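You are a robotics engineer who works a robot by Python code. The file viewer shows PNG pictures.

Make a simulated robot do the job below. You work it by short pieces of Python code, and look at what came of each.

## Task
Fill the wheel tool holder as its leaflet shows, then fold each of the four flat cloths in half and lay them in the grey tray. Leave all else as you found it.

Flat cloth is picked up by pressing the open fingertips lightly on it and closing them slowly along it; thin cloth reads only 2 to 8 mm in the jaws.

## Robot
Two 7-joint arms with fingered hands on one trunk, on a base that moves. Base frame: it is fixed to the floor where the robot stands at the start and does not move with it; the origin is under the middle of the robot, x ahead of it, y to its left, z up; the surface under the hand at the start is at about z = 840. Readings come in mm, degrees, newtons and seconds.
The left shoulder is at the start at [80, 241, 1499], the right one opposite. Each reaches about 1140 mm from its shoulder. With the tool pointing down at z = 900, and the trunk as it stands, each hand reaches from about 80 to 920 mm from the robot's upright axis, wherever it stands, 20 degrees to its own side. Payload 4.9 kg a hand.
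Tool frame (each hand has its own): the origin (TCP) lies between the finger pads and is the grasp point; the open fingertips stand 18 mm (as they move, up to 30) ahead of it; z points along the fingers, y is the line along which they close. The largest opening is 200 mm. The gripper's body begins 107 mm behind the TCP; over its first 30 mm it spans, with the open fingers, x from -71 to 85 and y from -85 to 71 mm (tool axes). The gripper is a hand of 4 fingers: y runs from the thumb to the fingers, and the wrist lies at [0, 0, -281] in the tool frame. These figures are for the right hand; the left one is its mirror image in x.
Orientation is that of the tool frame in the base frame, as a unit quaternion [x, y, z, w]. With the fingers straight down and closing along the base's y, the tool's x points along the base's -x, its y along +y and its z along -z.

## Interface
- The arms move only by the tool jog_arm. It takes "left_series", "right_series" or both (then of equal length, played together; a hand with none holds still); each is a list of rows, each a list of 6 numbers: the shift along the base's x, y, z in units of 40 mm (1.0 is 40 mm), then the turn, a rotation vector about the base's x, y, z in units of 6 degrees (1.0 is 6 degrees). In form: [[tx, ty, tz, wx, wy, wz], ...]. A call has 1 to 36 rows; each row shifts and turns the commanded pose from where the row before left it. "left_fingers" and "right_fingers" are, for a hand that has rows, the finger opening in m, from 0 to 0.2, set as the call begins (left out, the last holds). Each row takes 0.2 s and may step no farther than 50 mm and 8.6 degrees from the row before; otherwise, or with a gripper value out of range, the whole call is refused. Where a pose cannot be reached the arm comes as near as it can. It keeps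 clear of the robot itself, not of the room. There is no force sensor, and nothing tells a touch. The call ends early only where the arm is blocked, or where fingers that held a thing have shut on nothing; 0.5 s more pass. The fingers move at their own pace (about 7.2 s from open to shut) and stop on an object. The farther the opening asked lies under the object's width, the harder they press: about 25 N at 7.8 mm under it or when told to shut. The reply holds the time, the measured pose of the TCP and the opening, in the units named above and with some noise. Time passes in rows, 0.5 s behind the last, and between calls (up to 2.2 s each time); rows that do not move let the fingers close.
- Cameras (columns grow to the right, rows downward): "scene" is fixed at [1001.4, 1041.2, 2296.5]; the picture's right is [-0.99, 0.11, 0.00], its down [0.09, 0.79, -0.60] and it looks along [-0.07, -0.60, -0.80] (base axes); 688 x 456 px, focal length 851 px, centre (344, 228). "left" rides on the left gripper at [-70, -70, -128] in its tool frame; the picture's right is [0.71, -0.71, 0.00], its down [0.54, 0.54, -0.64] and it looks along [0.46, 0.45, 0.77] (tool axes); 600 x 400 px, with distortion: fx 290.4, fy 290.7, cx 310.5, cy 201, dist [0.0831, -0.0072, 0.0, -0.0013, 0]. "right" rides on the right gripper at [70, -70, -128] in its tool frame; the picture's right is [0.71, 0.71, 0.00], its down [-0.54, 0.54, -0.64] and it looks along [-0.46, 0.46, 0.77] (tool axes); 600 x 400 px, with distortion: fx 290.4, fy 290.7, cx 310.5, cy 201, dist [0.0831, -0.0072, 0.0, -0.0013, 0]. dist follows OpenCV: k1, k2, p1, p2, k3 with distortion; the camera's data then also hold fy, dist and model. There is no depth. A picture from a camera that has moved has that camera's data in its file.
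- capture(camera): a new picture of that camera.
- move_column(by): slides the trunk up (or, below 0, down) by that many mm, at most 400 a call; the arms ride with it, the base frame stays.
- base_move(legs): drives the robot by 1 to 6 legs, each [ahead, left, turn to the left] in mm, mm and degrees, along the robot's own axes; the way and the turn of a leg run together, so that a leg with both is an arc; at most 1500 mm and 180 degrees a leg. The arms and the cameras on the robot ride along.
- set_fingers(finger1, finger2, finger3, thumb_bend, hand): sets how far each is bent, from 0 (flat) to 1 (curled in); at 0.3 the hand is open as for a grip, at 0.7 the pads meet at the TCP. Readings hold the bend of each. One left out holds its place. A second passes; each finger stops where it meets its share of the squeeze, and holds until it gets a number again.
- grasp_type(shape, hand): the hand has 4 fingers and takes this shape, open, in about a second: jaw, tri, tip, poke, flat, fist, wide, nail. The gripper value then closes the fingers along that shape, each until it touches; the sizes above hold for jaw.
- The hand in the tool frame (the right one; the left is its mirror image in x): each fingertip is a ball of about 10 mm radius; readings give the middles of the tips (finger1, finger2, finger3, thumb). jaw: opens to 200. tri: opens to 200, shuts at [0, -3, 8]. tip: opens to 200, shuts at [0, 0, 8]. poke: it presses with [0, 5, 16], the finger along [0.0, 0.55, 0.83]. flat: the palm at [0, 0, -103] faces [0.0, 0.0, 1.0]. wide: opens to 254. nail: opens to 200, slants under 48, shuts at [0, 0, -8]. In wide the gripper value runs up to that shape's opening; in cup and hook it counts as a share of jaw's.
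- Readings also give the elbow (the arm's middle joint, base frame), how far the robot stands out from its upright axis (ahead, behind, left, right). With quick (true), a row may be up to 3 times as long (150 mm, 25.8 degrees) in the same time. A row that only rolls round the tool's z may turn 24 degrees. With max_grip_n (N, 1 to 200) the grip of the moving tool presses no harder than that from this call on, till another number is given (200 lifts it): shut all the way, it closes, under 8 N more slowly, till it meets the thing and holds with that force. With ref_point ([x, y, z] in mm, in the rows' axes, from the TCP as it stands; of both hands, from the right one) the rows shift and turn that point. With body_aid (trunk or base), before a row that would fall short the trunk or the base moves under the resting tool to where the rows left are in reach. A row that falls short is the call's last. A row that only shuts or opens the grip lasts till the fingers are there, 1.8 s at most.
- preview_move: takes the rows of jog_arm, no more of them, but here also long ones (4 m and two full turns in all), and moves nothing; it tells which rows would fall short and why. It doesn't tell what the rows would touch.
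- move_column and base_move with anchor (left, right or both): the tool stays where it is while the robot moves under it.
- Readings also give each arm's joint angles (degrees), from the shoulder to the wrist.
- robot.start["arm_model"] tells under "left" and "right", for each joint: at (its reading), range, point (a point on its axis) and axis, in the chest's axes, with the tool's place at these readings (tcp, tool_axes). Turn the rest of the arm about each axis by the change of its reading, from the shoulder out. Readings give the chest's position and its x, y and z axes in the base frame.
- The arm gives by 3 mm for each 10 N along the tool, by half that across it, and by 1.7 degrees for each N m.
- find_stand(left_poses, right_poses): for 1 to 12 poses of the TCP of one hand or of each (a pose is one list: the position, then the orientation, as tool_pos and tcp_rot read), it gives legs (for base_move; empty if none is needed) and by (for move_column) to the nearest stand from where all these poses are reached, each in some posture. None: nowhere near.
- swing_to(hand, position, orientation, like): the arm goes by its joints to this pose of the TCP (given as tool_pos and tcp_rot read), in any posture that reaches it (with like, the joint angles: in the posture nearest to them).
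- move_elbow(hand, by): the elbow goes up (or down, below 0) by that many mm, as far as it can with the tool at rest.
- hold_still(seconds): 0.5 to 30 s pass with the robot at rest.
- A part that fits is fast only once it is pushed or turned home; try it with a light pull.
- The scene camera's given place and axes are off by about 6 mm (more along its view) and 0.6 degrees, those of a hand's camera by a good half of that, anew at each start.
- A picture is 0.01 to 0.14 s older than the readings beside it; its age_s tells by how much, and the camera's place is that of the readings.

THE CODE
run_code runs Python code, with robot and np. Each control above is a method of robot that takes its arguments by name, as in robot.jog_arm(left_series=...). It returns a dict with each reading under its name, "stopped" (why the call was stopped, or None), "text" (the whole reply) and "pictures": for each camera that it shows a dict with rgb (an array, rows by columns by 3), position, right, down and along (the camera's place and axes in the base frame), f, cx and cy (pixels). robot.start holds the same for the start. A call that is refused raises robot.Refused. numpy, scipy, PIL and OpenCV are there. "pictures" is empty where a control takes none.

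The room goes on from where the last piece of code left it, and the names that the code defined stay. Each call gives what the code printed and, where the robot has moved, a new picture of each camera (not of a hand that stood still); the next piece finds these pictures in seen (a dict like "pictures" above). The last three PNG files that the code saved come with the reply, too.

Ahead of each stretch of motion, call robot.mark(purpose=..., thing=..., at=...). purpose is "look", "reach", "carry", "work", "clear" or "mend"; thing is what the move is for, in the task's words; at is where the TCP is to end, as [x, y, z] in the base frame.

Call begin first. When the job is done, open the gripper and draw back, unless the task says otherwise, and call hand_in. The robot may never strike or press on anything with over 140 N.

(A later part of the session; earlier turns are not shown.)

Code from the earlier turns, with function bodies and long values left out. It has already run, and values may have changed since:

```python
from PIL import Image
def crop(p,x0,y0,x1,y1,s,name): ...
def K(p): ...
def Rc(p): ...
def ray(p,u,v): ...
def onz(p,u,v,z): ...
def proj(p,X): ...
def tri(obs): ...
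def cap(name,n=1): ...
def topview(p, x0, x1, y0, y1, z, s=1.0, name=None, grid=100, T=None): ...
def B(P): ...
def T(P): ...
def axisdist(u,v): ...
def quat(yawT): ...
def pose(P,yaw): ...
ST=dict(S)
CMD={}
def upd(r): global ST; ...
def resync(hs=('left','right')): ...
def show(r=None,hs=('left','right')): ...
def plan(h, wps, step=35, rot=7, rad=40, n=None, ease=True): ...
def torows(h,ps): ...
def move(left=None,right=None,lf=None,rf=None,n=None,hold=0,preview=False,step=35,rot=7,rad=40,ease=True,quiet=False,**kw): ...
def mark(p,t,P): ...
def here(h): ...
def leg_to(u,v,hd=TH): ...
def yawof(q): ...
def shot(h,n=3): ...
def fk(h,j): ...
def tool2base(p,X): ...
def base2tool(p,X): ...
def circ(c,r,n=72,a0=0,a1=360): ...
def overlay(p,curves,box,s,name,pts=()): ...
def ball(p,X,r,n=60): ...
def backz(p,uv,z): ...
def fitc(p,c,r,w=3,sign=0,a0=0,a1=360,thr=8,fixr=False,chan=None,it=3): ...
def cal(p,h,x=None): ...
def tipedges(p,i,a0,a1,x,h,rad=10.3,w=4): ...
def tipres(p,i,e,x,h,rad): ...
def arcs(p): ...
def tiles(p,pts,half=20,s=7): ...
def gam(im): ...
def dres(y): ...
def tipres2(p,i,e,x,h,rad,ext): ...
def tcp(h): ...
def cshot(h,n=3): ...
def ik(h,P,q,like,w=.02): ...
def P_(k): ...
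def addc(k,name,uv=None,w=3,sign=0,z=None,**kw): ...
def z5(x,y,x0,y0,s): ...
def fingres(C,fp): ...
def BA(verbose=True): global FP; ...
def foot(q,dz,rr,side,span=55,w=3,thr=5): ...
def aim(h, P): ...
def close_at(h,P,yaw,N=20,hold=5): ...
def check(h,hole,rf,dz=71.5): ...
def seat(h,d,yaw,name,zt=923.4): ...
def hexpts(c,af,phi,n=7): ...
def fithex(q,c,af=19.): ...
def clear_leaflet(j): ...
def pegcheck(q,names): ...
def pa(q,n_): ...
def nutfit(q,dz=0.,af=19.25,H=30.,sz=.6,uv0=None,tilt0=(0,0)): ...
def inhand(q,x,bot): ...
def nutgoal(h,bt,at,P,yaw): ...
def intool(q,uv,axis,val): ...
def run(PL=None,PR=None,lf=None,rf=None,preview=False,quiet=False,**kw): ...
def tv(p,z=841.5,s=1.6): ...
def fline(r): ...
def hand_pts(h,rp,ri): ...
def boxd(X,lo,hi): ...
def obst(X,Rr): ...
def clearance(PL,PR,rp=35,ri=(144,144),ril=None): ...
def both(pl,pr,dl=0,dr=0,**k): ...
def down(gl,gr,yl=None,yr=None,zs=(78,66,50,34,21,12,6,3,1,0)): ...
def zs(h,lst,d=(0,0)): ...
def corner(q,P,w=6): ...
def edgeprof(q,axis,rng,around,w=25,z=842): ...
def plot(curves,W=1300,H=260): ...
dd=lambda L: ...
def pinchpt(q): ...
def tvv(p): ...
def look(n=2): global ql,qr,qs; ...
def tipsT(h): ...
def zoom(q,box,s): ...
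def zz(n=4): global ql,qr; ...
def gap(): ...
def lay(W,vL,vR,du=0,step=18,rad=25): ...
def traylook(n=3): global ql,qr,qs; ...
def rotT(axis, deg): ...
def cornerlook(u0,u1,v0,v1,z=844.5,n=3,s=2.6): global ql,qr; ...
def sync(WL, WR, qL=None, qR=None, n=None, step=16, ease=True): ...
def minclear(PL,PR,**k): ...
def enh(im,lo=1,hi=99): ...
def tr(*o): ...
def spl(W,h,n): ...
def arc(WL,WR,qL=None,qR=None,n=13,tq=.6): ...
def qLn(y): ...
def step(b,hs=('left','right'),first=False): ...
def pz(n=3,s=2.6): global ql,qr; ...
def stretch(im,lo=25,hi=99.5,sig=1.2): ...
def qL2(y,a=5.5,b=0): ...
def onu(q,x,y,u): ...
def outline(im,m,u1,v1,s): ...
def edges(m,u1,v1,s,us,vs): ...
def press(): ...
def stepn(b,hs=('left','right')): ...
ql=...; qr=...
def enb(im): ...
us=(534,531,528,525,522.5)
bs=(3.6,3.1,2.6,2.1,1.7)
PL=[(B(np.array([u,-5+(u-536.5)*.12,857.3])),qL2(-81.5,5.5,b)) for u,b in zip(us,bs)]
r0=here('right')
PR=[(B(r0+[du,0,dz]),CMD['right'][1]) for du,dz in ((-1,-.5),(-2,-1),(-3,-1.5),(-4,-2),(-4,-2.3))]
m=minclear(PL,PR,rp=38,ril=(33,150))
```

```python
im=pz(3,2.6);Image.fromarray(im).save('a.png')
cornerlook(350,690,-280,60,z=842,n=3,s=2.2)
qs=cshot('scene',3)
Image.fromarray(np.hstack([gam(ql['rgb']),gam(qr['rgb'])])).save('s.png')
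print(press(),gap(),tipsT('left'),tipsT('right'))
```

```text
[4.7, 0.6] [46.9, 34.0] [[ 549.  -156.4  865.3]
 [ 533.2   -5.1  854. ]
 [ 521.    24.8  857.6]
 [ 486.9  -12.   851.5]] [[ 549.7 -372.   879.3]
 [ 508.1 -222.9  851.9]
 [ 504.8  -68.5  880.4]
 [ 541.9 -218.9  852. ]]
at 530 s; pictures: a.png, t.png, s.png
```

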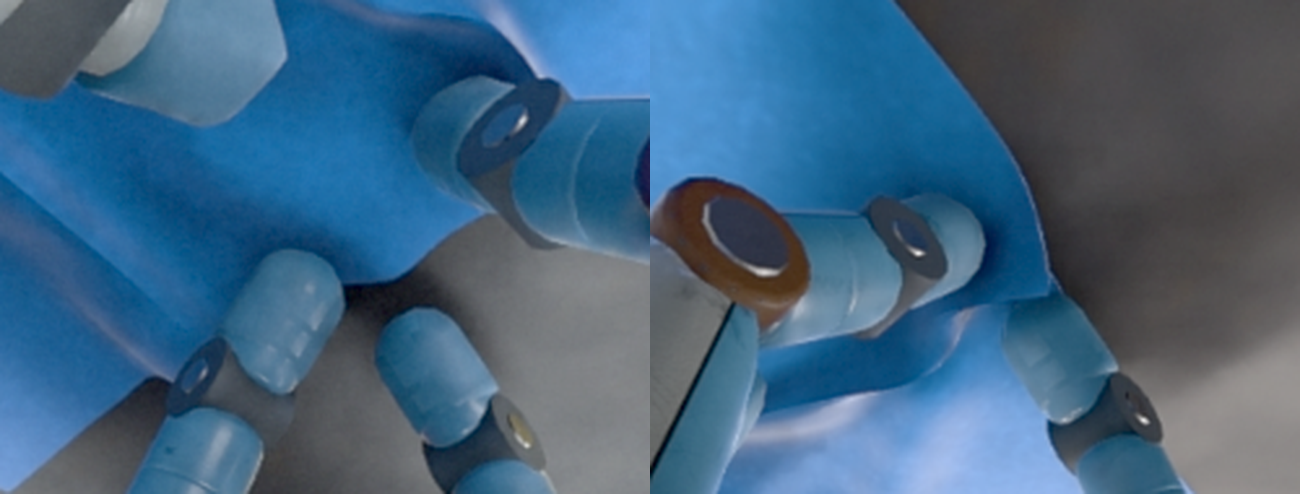

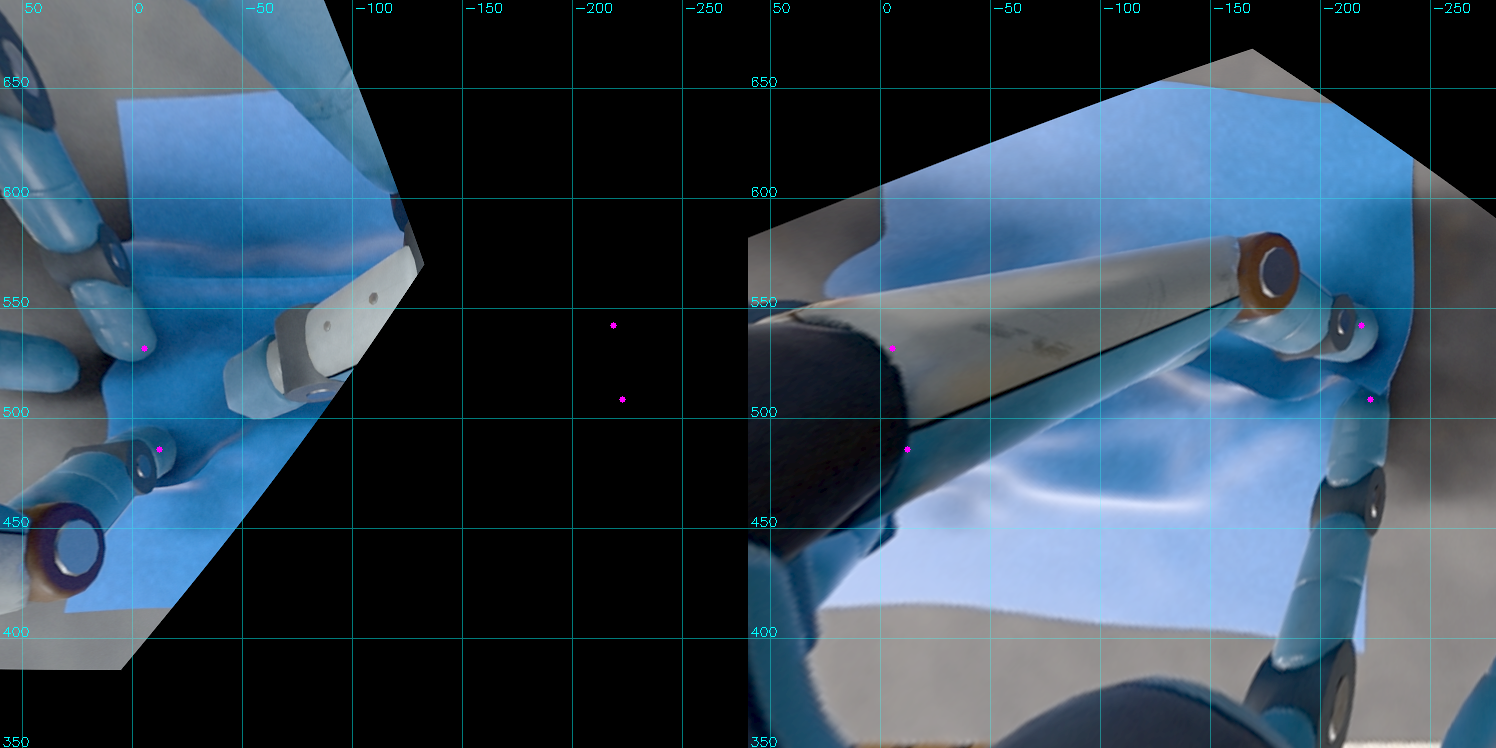

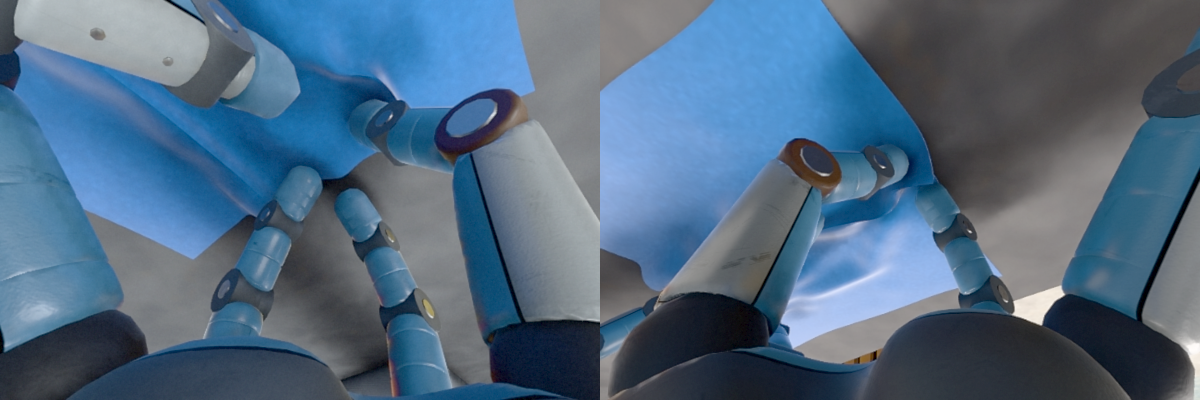

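```python
mark('mend','blue cloth',here('left'))
upd(robot.set_fingers(finger2=.645,hand='left'));print(gap(),press(),tipsT('left')[[3,1]].tolist())
upd(robot.set_fingers(thumb_bend=.603,hand='left'));print(gap(),press(),tipsT('left')[[3,1]].tolist())
show(None,('left',))
Image.fromarray(pz(3,2.6)).save('a.png')
```

```text
[61.7, 34.0] [4.8, 0.6] [[487.7, -12.5, 852.0], [548.6, -2.6, 852.2]]
[69.5, 34.0] [5.3, 0.7] [[478.7, -13.3, 850.8], [547.5, -3.3, 853.4]]
left T [523.2  -8.  862.6] cmd [522.5  -6.7 857.3] yaw/tilt [-81.4   5.8] open 144.2 elbow [ 584.8  371.7 1240. ] j [-2.8, 56.0, -103.4, 91.6, 59.1, -83.9, 109.7]
   tips [[-149.6, 0.3, -17.5], [0.3, 25.1, 8.2], [32.2, 0.4, 7.5], [0.1, -44.2, 13.8]] [0.0, 0.64, 0.61, 0.61]
at 532 s; pictures: scene, a.png
```

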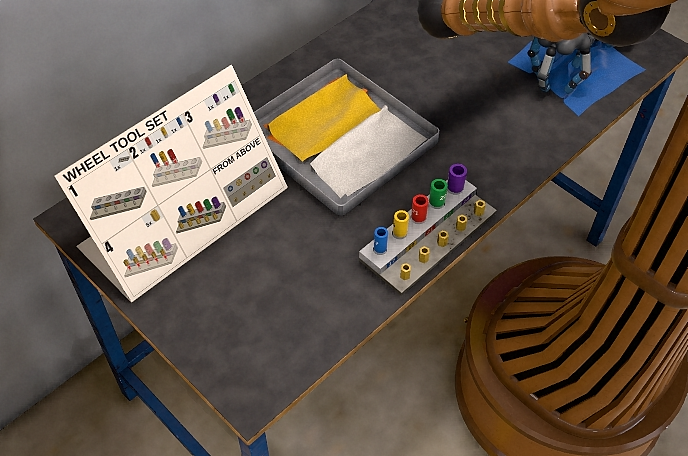

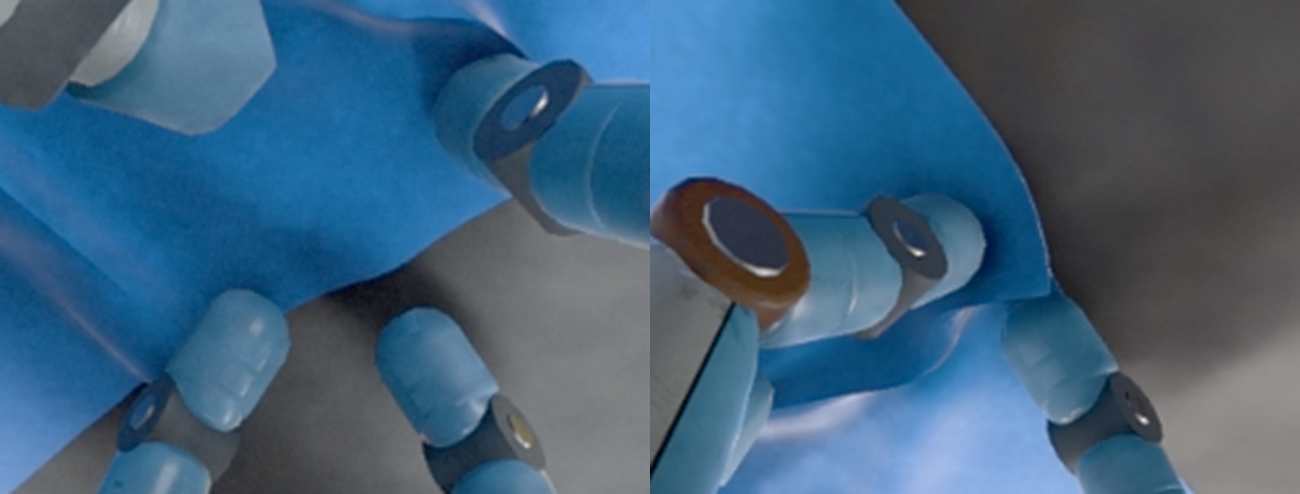

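```python
for dv in(0,-3,-6):
  for y in(-81.5,-83):
    p=here('left')+[0,dv,0];p[2]=858
    print(dv,y,end=' ');minclear([(B(p),qL2(y,5.5,.4))],[CMD['right']],rp=25,ril=(33,150))
cornerlook(440,640,-100,60,z=842,n=3,s=4)
```

```text
0 -81.5 {'hands': (3, 0)}
0 -83 {'hands': (0, 0)}
-3 -81.5 {'hands': (2, 0)}
-3 -83 {'hands': (0, 0)}
-6 -81.5 {'hands': (2, 0)}
-6 -83 {'hands': (-1, 0)}
at 532 s; pictures: t.png
```

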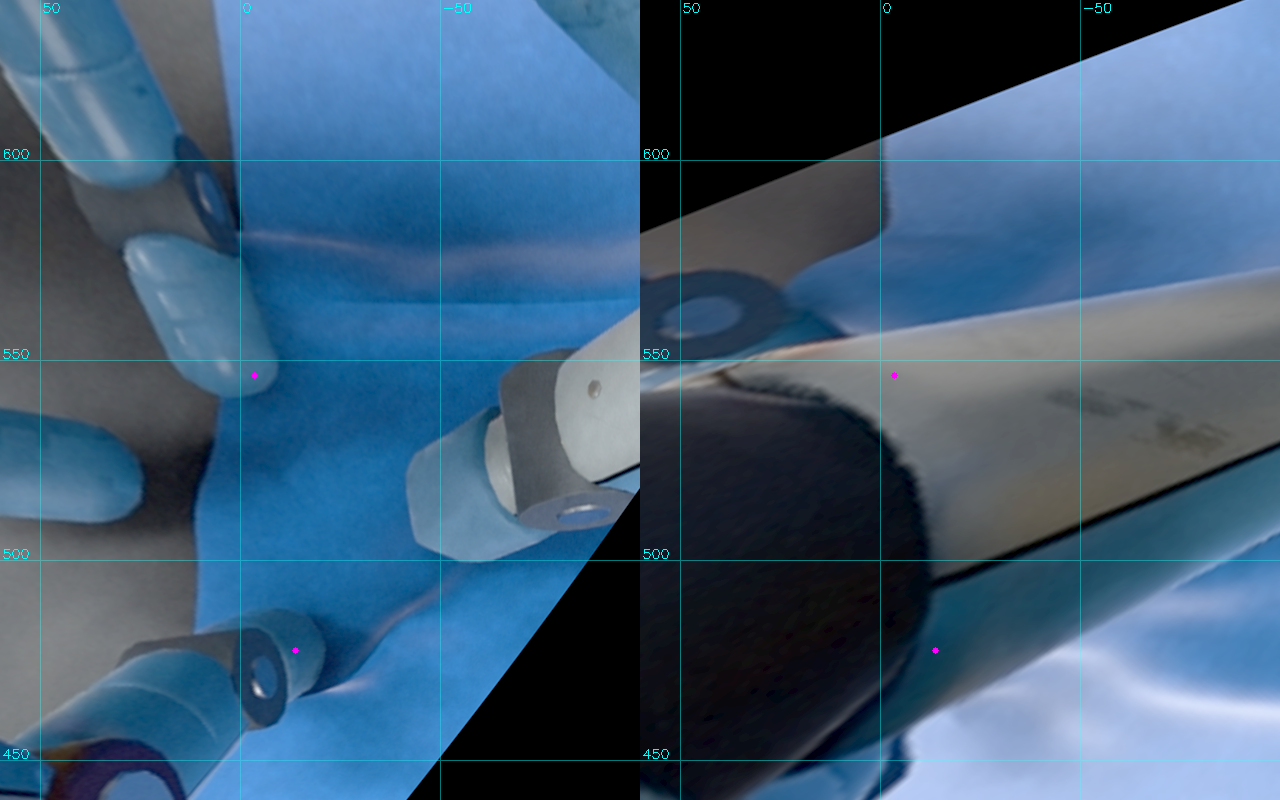

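```python
p=here('left');q=qL2(-81.5,5.5,1.0)
run([(B(p+[0,0,1.7]),qL2(-81.5,5.5,1.4)),(B(p+[0,0,3.2]),q),(B(p+[0,0,3.2]),q)],None)
print(gap(),press(),tipsT('left')[[3,1]].tolist())
Image.fromarray(pz(3,2.6)).save('a.png')
```

```text
t 533.3 stopped None
left T [524.8  -6.4 861. ] cmd [522.5  -6.7 860.5] yaw/tilt [-81.5   5.6] open 141.7 elbow [ 585.   370.3 1240. ] j [-3.0, 56.1, -103.9, 92.0, 57.8, -84.3, 110.6]
   tips [[-149.6, 0.3, -17.5], [0.3, 25.1, 8.2], [32.2, 0.4, 7.5], [0.0, -38.1, 9.0]] [0.0, 0.64, 0.61, 0.59]
[63.2, 34.0] [0.5, 0.7] [[486.9, -11.2, 852.8], [549.3, -1.6, 852.4]]
at 533 s; pictures: scene, a.png
```

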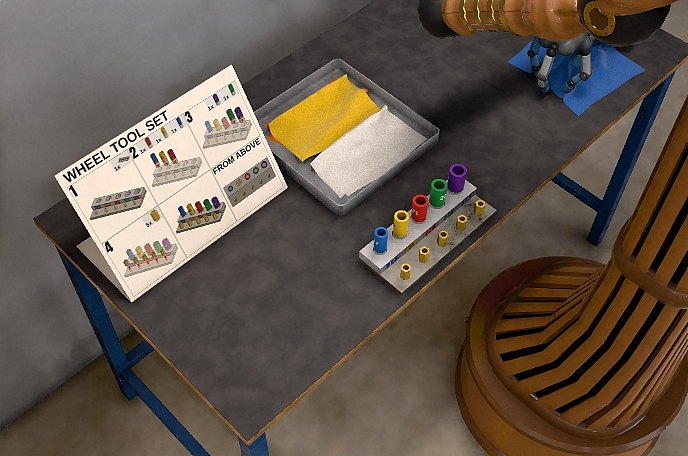

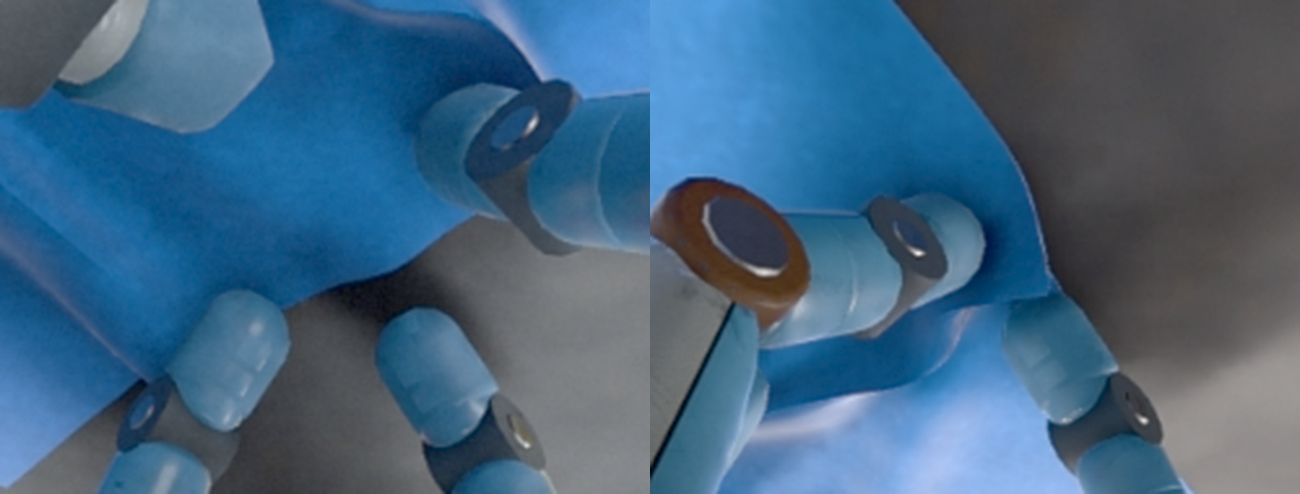

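```python
mark('reach','blue cloth',[522.5,-7.5,858.5])
p=here('left');q=qL2(-81.5,5.5,.9)
run([(B(np.array([522.5,-7.5,859.3])),q),(B(np.array([522.5,-7.5,858.6])),q)],None,quiet=True)
print(gap(),press(),tipsT('left')[[3,1]].tolist(),ST['left_fingertips'])
stepn(.625,('left',));print(ST['left_fingertips'],ST['left_bend'])
Image.fromarray(pz(3,2.6)).save('a.png')
```

```text
[57.8, 34.0] [1.5, 0.7] [[490.4, -12.0, 852.9], [547.6, -3.4, 852.2]] [[-149.6, 0.3, -17.5], [0.1, 23.4, 7.5], [32.2, 0.4, 7.5], [0.0, -34.4, 7.9]]
0.625 [55.8, 34.0] [1.7, 0.6] [[494.5, -11.3, 853.8], [549.4, -1.8, 851.9]] [[508.1, -222.9, 851.9], [541.9, -218.9, 852.0]]
[[-149.6, 0.3, -17.5], [1.1, 25.6, 8.1], [32.2, 0.4, 7.5], [-0.1, -30.2, 7.0]] [0.0, 0.64, 0.61, 0.62]
at 535 s; pictures: scene, a.png
```

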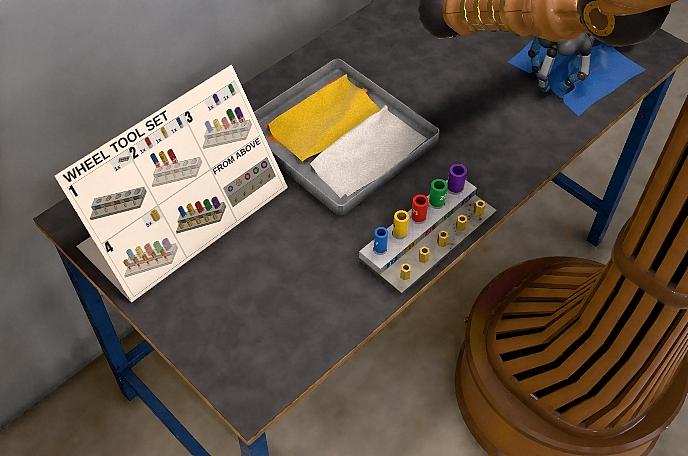

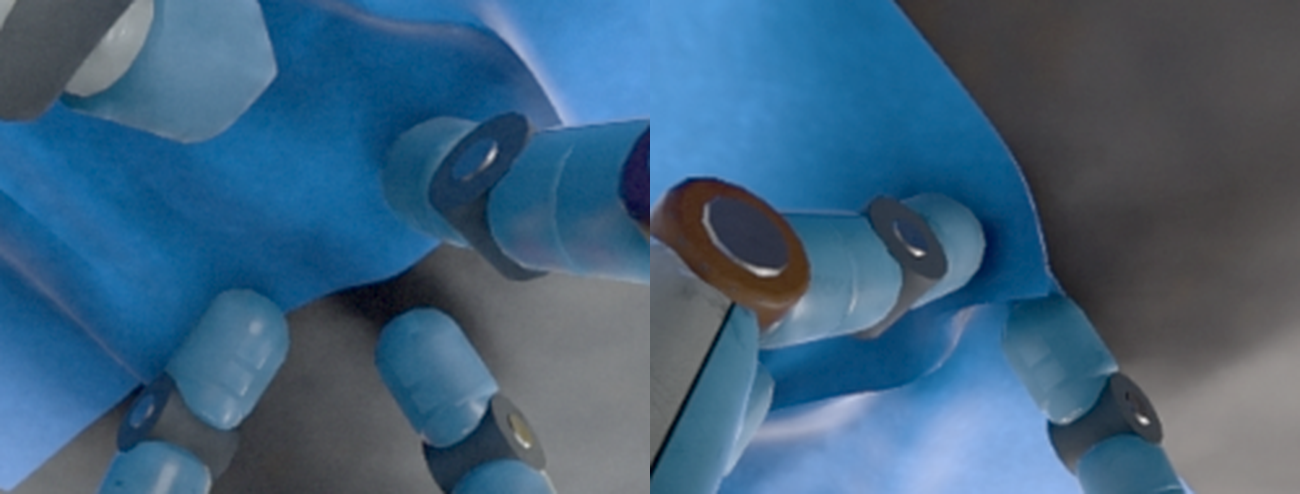

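```python
stepn(.597,('left',))
def stepf(b):
    upd(robot.set_fingers(hand='left',finger2=b));print(b,gap(),press(),tipsT('left')[[3,1]].tolist(),np.array(ST['left_fingertips'])[[3,1]].tolist())
stepf(.675)
Image.fromarray(pz(3,2.6)).save('a.png')
```

```text
0.597 [62.7, 34.0] [1.6, 0.6] [[487.4, -12.0, 853.4], [549.3, -1.9, 851.8]] [[508.1, -223.0, 852.0], [541.8, -219.0, 851.9]]
0.675 [49.3, 34.0] [0.8, 0.6] [[487.9, -12.4, 852.5], [537.0, -8.4, 852.7]] [[0.4, -37.1, 7.5], [-2.8, 12.1, 6.3]]
at 538 s; pictures: scene, a.png
```

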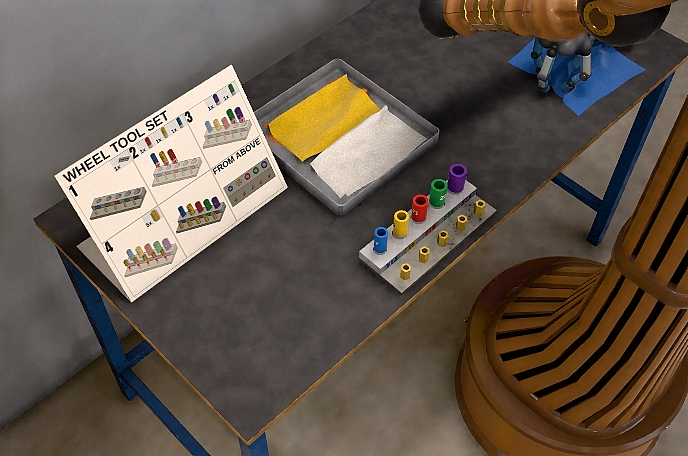

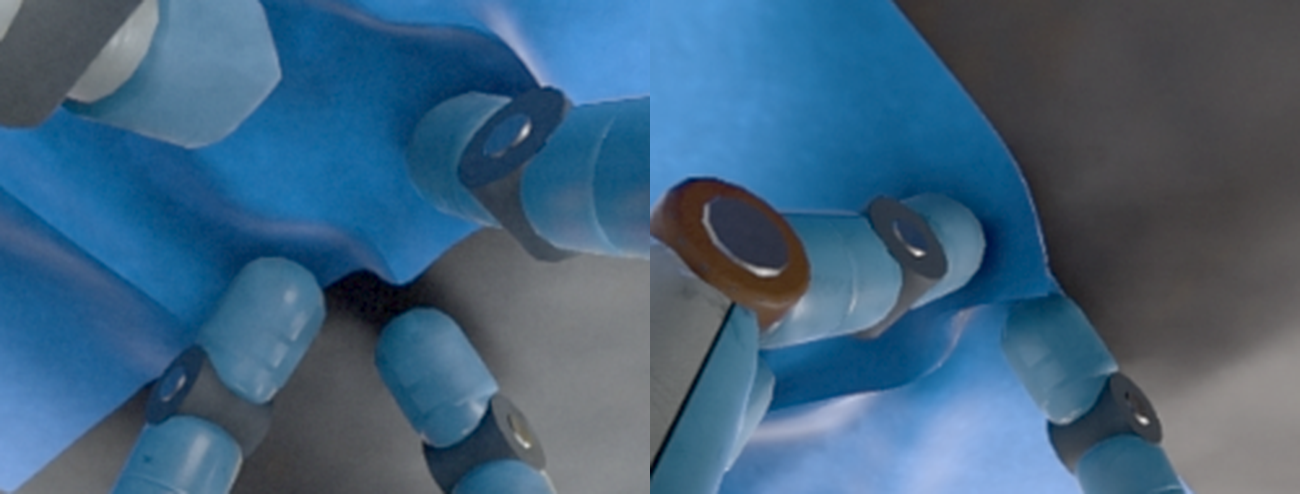

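```python
q=qL2(-81.5,5.5,.4)
run([(B(np.array([522.5,-7.5,858.2])),q)],None,quiet=True)
print(gap(),press(),tipsT('left')[[3,1]].tolist(),ST['left_fingertips'])
stepn(.63,('left',));print(ST['left_fingertips'],ST['left_bend'])
Image.fromarray(pz(3,2.6)).save('a.png')
```

```text
[54.3, 34.0] [1.5, 0.6] [[486.9, -12.2, 852.5], [540.7, -4.8, 851.9]] [[-149.6, 0.3, -17.5], [-0.2, 17.2, 7.7], [32.2, 0.4, 7.5], [0.4, -37.1, 7.5]]
0.63 [44.7, 34.0] [1.2, 0.6] [[498.8, -10.6, 852.3], [543.0, -3.9, 852.8]] [[508.1, -222.9, 851.9], [541.8, -219.0, 852.0]]
[[-149.6, 0.3, -17.5], [0.2, 18.9, 6.6], [32.2, 0.4, 7.5], [0.0, -25.8, 7.3]] [0.0, 0.67, 0.61, 0.63]
at 540 s; pictures: scene, a.png
```

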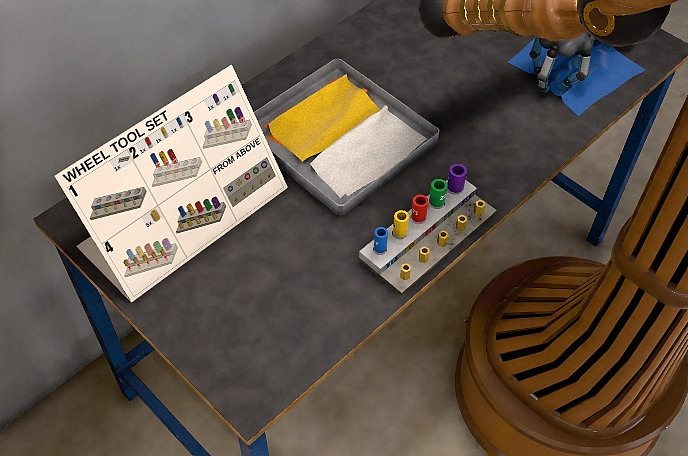

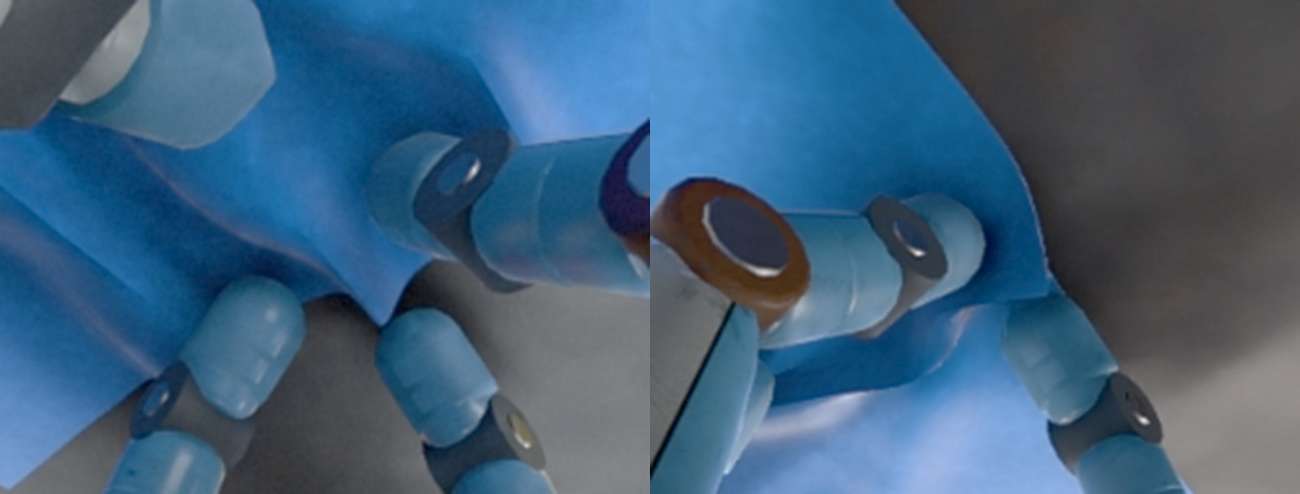

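```python
run([(B(np.array([522.5,-7.5,857.8])),qL2(-81.5,5.5,.2))],None,quiet=True)
stepn(.665,('left',));print(ST['left_fingertips'],ST['left_bend'])
Image.fromarray(pz(3,2.6)).save('a.png')
```

```text
0.665 [39.8, 34.0] [2.4, 0.6] [[500.2, -11.3, 852.9], [539.6, -5.4, 852.1]] [[508.0, -222.9, 851.9], [541.8, -218.9, 852.0]]
[[-149.6, 0.3, -17.5], [-0.5, 15.3, 8.0], [32.2, 0.4, 7.5], [-0.5, -24.5, 7.4]] [0.0, 0.67, 0.61, 0.65]
at 542 s; pictures: scene, a.png
```

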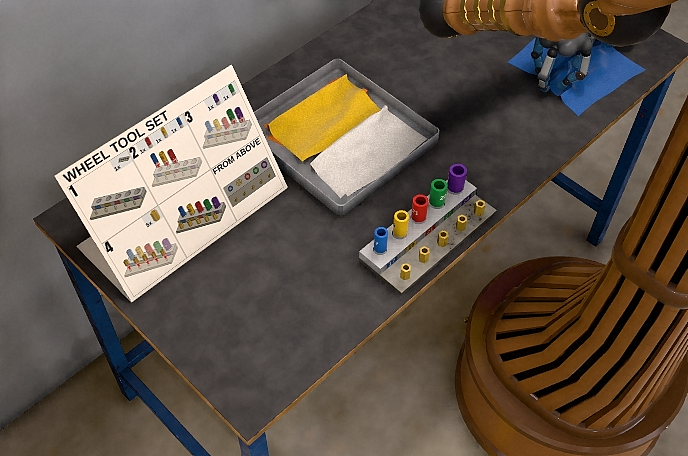

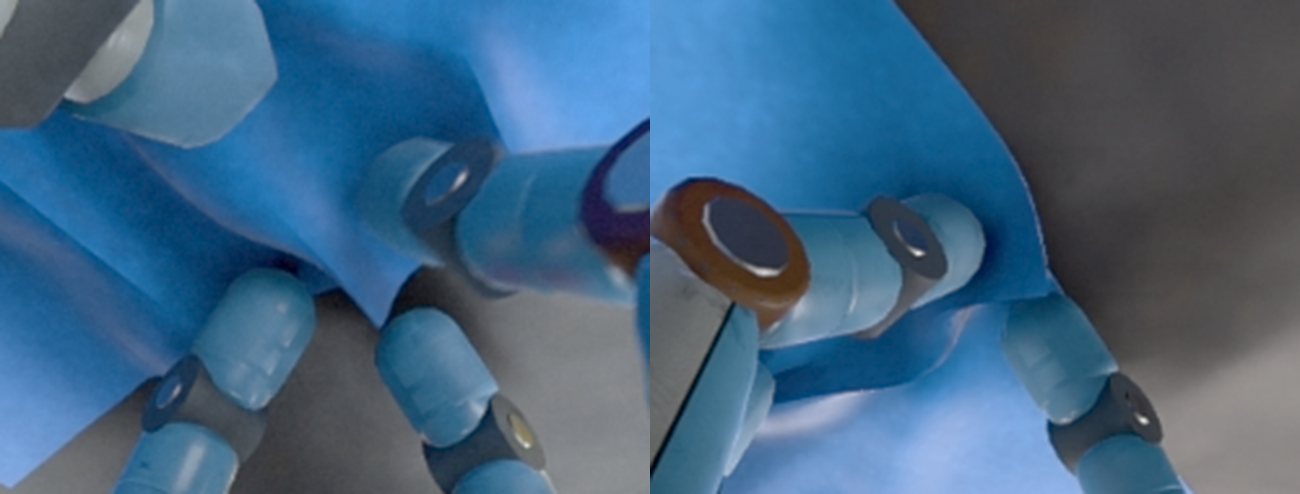

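```python
im=pz(3,2.6);Image.fromarray(im).save('a.png')
print(ql['tips'],gap(),press())
Image.fromarray(enb(np.array(Image.fromarray(ql['rgb']).crop((230,90,400,240)).resize((1020,900),Image.LANCZOS)))).save('t.png')
print('cam',T(np.array(ql['position'])))
for u in(515,520,525): print(u,onu(ql,190+380/2.6,70+328/2.6,u),onu(ql,190+300/2.6,70+255/2.6,u),onu(ql,190+200/2.6,70+212/2.6,u))
```

```text
[[-149.6    0.3  -17.5]
 [  -0.5   15.3    8. ]
 [  32.2    0.4    7.5]
 [  -0.5  -24.5    7.4]] [39.8, 34.0] [2.4, 0.6]
cam [471.6 -95.2 978.8]
515 [515.   -1.3 870.6] [515.  -28.  874.3] [515.  -52.5 889.6]
520 [520.    9.5 858.2] [520.  -20.2 862.2] [520.  -47.6 879.3]
525 [525.   20.4 845.7] [525.  -12.4 850.1] [525.  -42.7 869. ]
at 542 s; pictures: a.png, t.png
```

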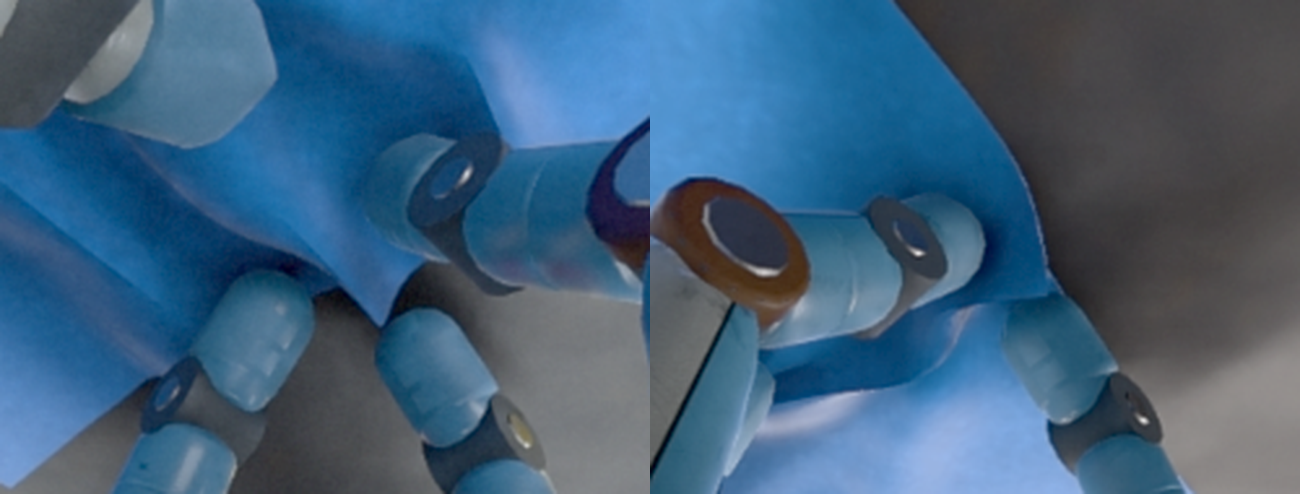

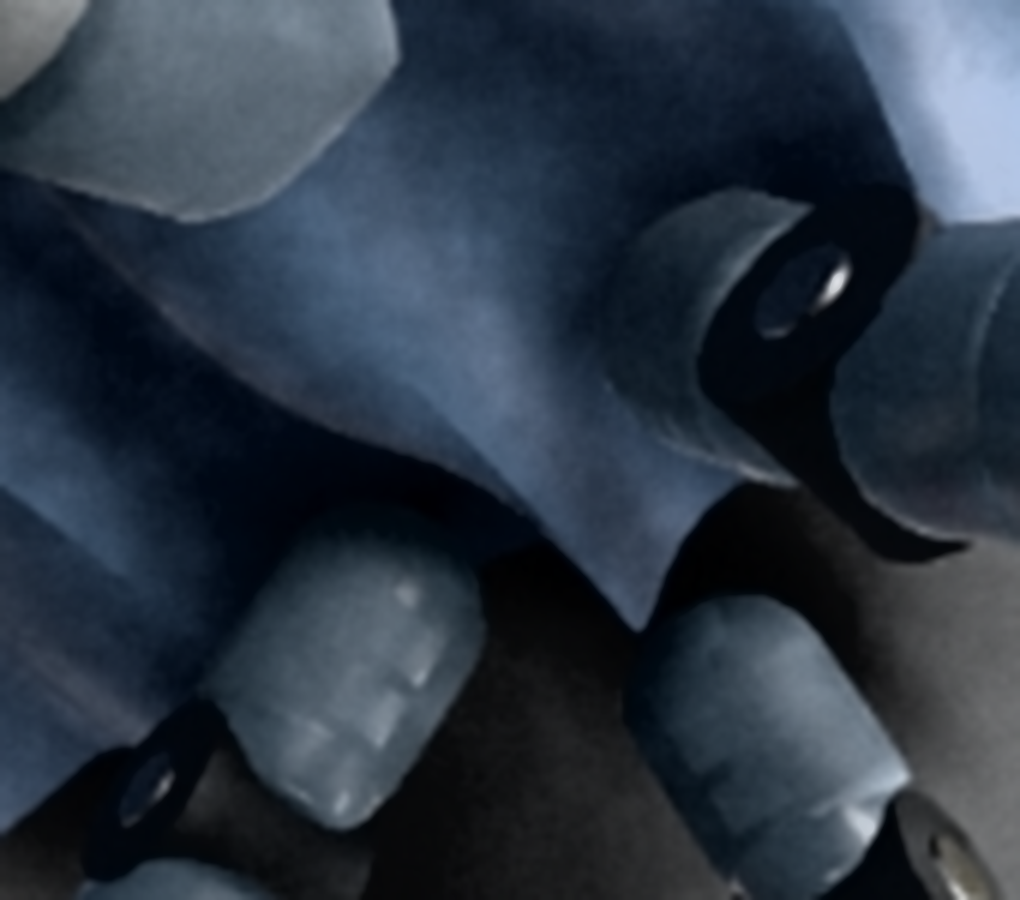

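```python
run([(B(np.array([522.5,-7.5,858.2])),qL2(-81.5,5.5,.2))],None,quiet=True)
step(.685,('left',));print(ST['left_fingertips'],ST['left_bend'])
Image.fromarray(pz(3,2.6)).save('a.png')
```

```text
0.685 [29.0, 34.0] [np.float64(1.9), np.float64(0.6)] [[538.1, -4.9, 851.2], [509.4, -8.7, 851.9]] [[508.0, -222.9, 851.9], [541.8, -218.9, 852.0]]
[[-149.6, 0.3, -17.5], [-0.3, 14.1, 8.8], [32.2, 0.4, 7.5], [0.2, -14.9, 8.4]] [0.0, 0.68, 0.61, 0.68]
at 544 s; pictures: scene, a.png
```

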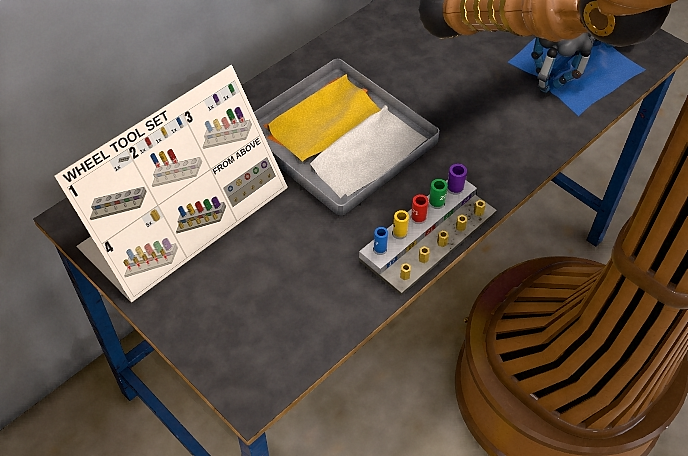

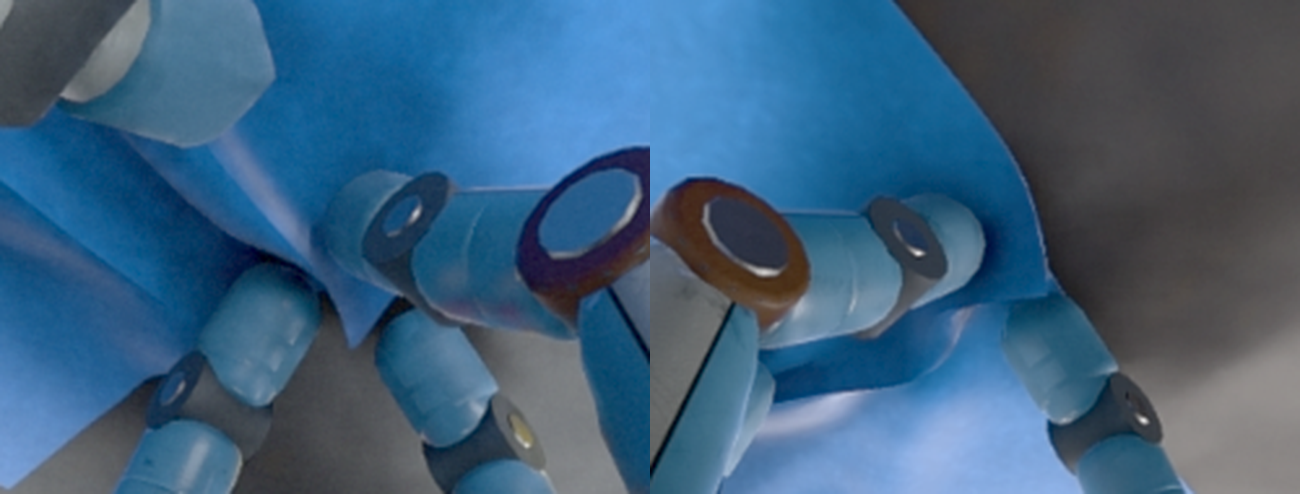

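```python
for u in(522,524,526): print(u,onu(ql,190+352/2.6,70+347/2.6,u))
step(.77)
Image.fromarray(pz(3,2.6)).save('a.png')
```

```text
522 [522.   -0.6 871.3]
524 [524.    3.2 867. ]
526 [526.    7.  862.7]
0.77 [20.0, 20.4] [np.float64(0.9), np.float64(0.6)] [[534.5, -5.4, 853.9], [514.9, -8.8, 852.4]] [[511.9, -222.2, 852.3], [532.0, -221.0, 856.0]]
at 546 s; pictures: scene, a.png
```

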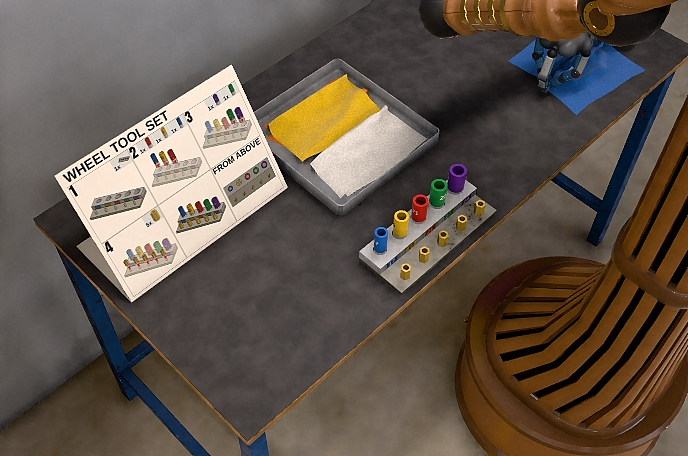

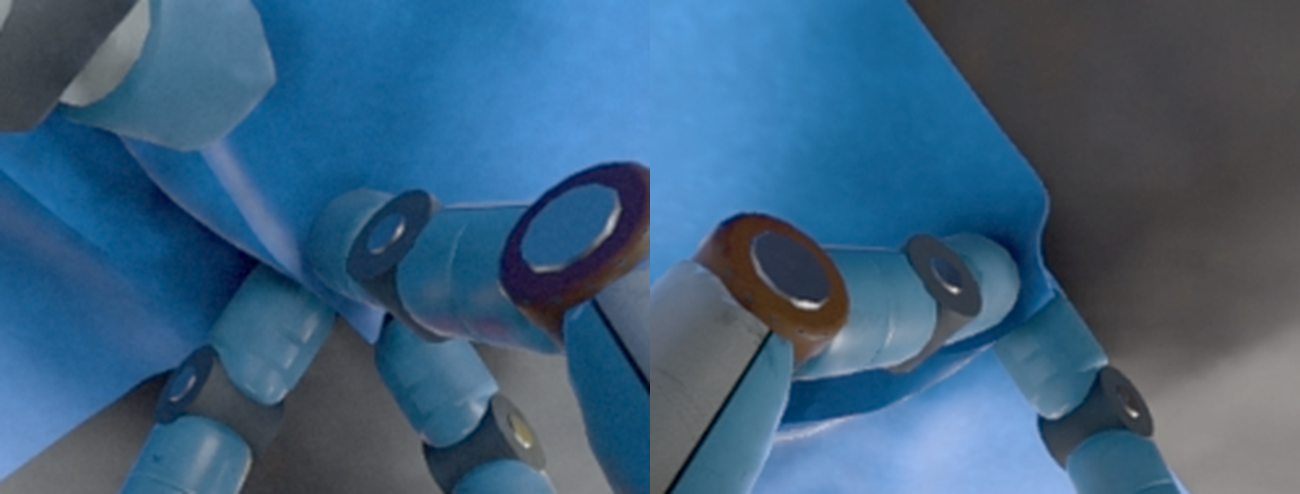

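```python
mark('work','blue cloth',here('right')+[0,0,195])
dz=[2,6,13,22,33,45]
PL=zs('left',dz);PR=zs('right',dz)
run(PL,PR,quiet=True);print(gap(),tipsT('left')[[3,1]].tolist(),tipsT('right')[[1,3]].tolist())
Image.fromarray(pz(3,2.6)).save('a.png')
Image.fromarray(np.hstack([gam(ql['rgb']),gam(qr['rgb'])])).save('s.png')
```

```text
[20.0, 20.4] [[514.8, -8.9, 897.3], [534.4, -5.4, 898.8]] [[511.9, -221.9, 897.4], [531.9, -220.7, 901.1]]
at 547 s; pictures: scene, right, left, a.png, s.png
```

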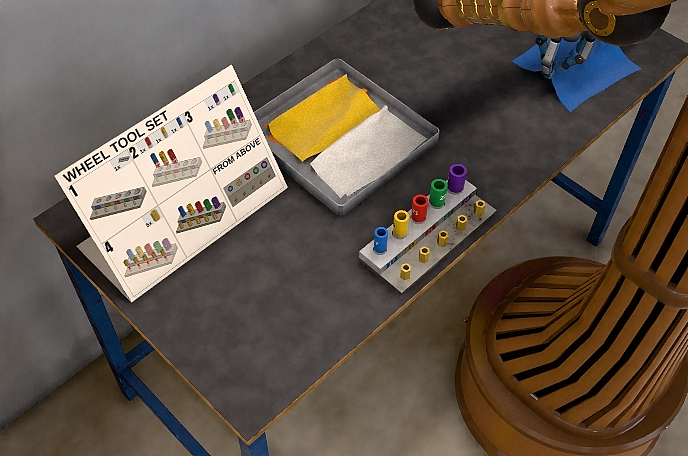

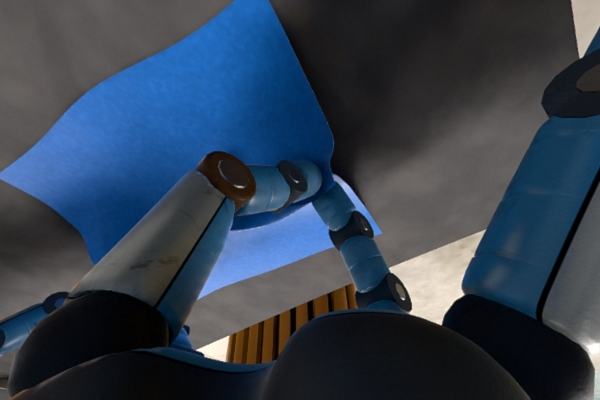

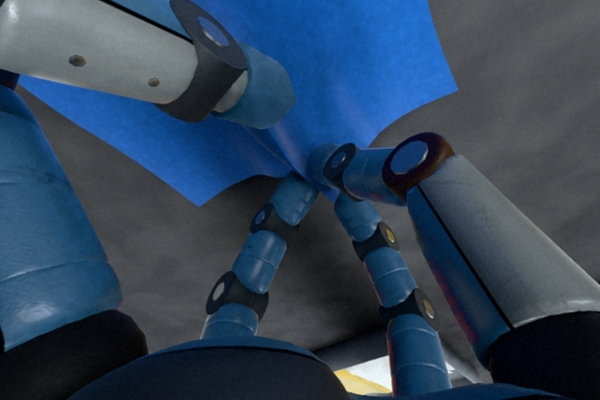

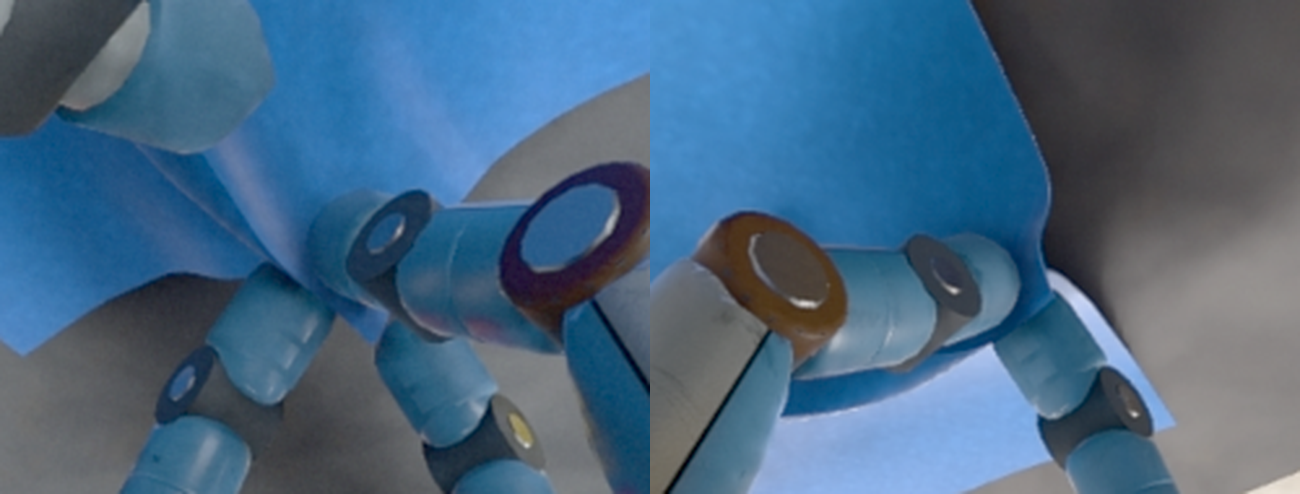

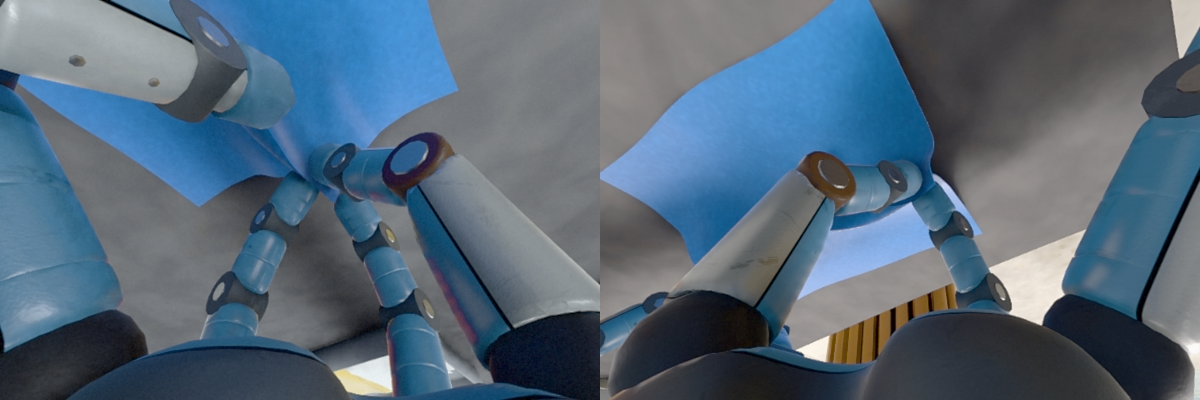

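```python
pl_=pinchpt(ql);pr_=pinchpt(qr);print(pl_,pr_)
C={'NL':T(onz(ql,457,91,841.5)),'FL':T(onz(ql,199,206,841.5)),'NR':T(onz(qr,382,235,841.5)),'FL(r)':T(onz(qr,1,179,841.5))}
for k,v in C.items():print(k,np.round(v,1),np.linalg.norm((v-(pl_ if 'L' in k else pr_))[[0,2]]).round(1))
qs=cshot('scene',3)
Image.fromarray(topview(qs,360,700,-290,70,841.5,2.4,None,T=B,grid=50)).save('s.png')
cornerlook(360,700,-290,70,z=841.5,n=2,s=2)
```

```text
[523.4  -7.6 898.2] [ 522.1 -221.5  899.1]
NL [433.9  34.5 841.5] 105.9
FL [640.2  -2.6 841.5] 129.9
NR [ 400.2 -213.9  841.5] 134.8
FL(r) [638.4  -4.5 841.5] 128.3
at 547 s; pictures: s.png, t.png
```

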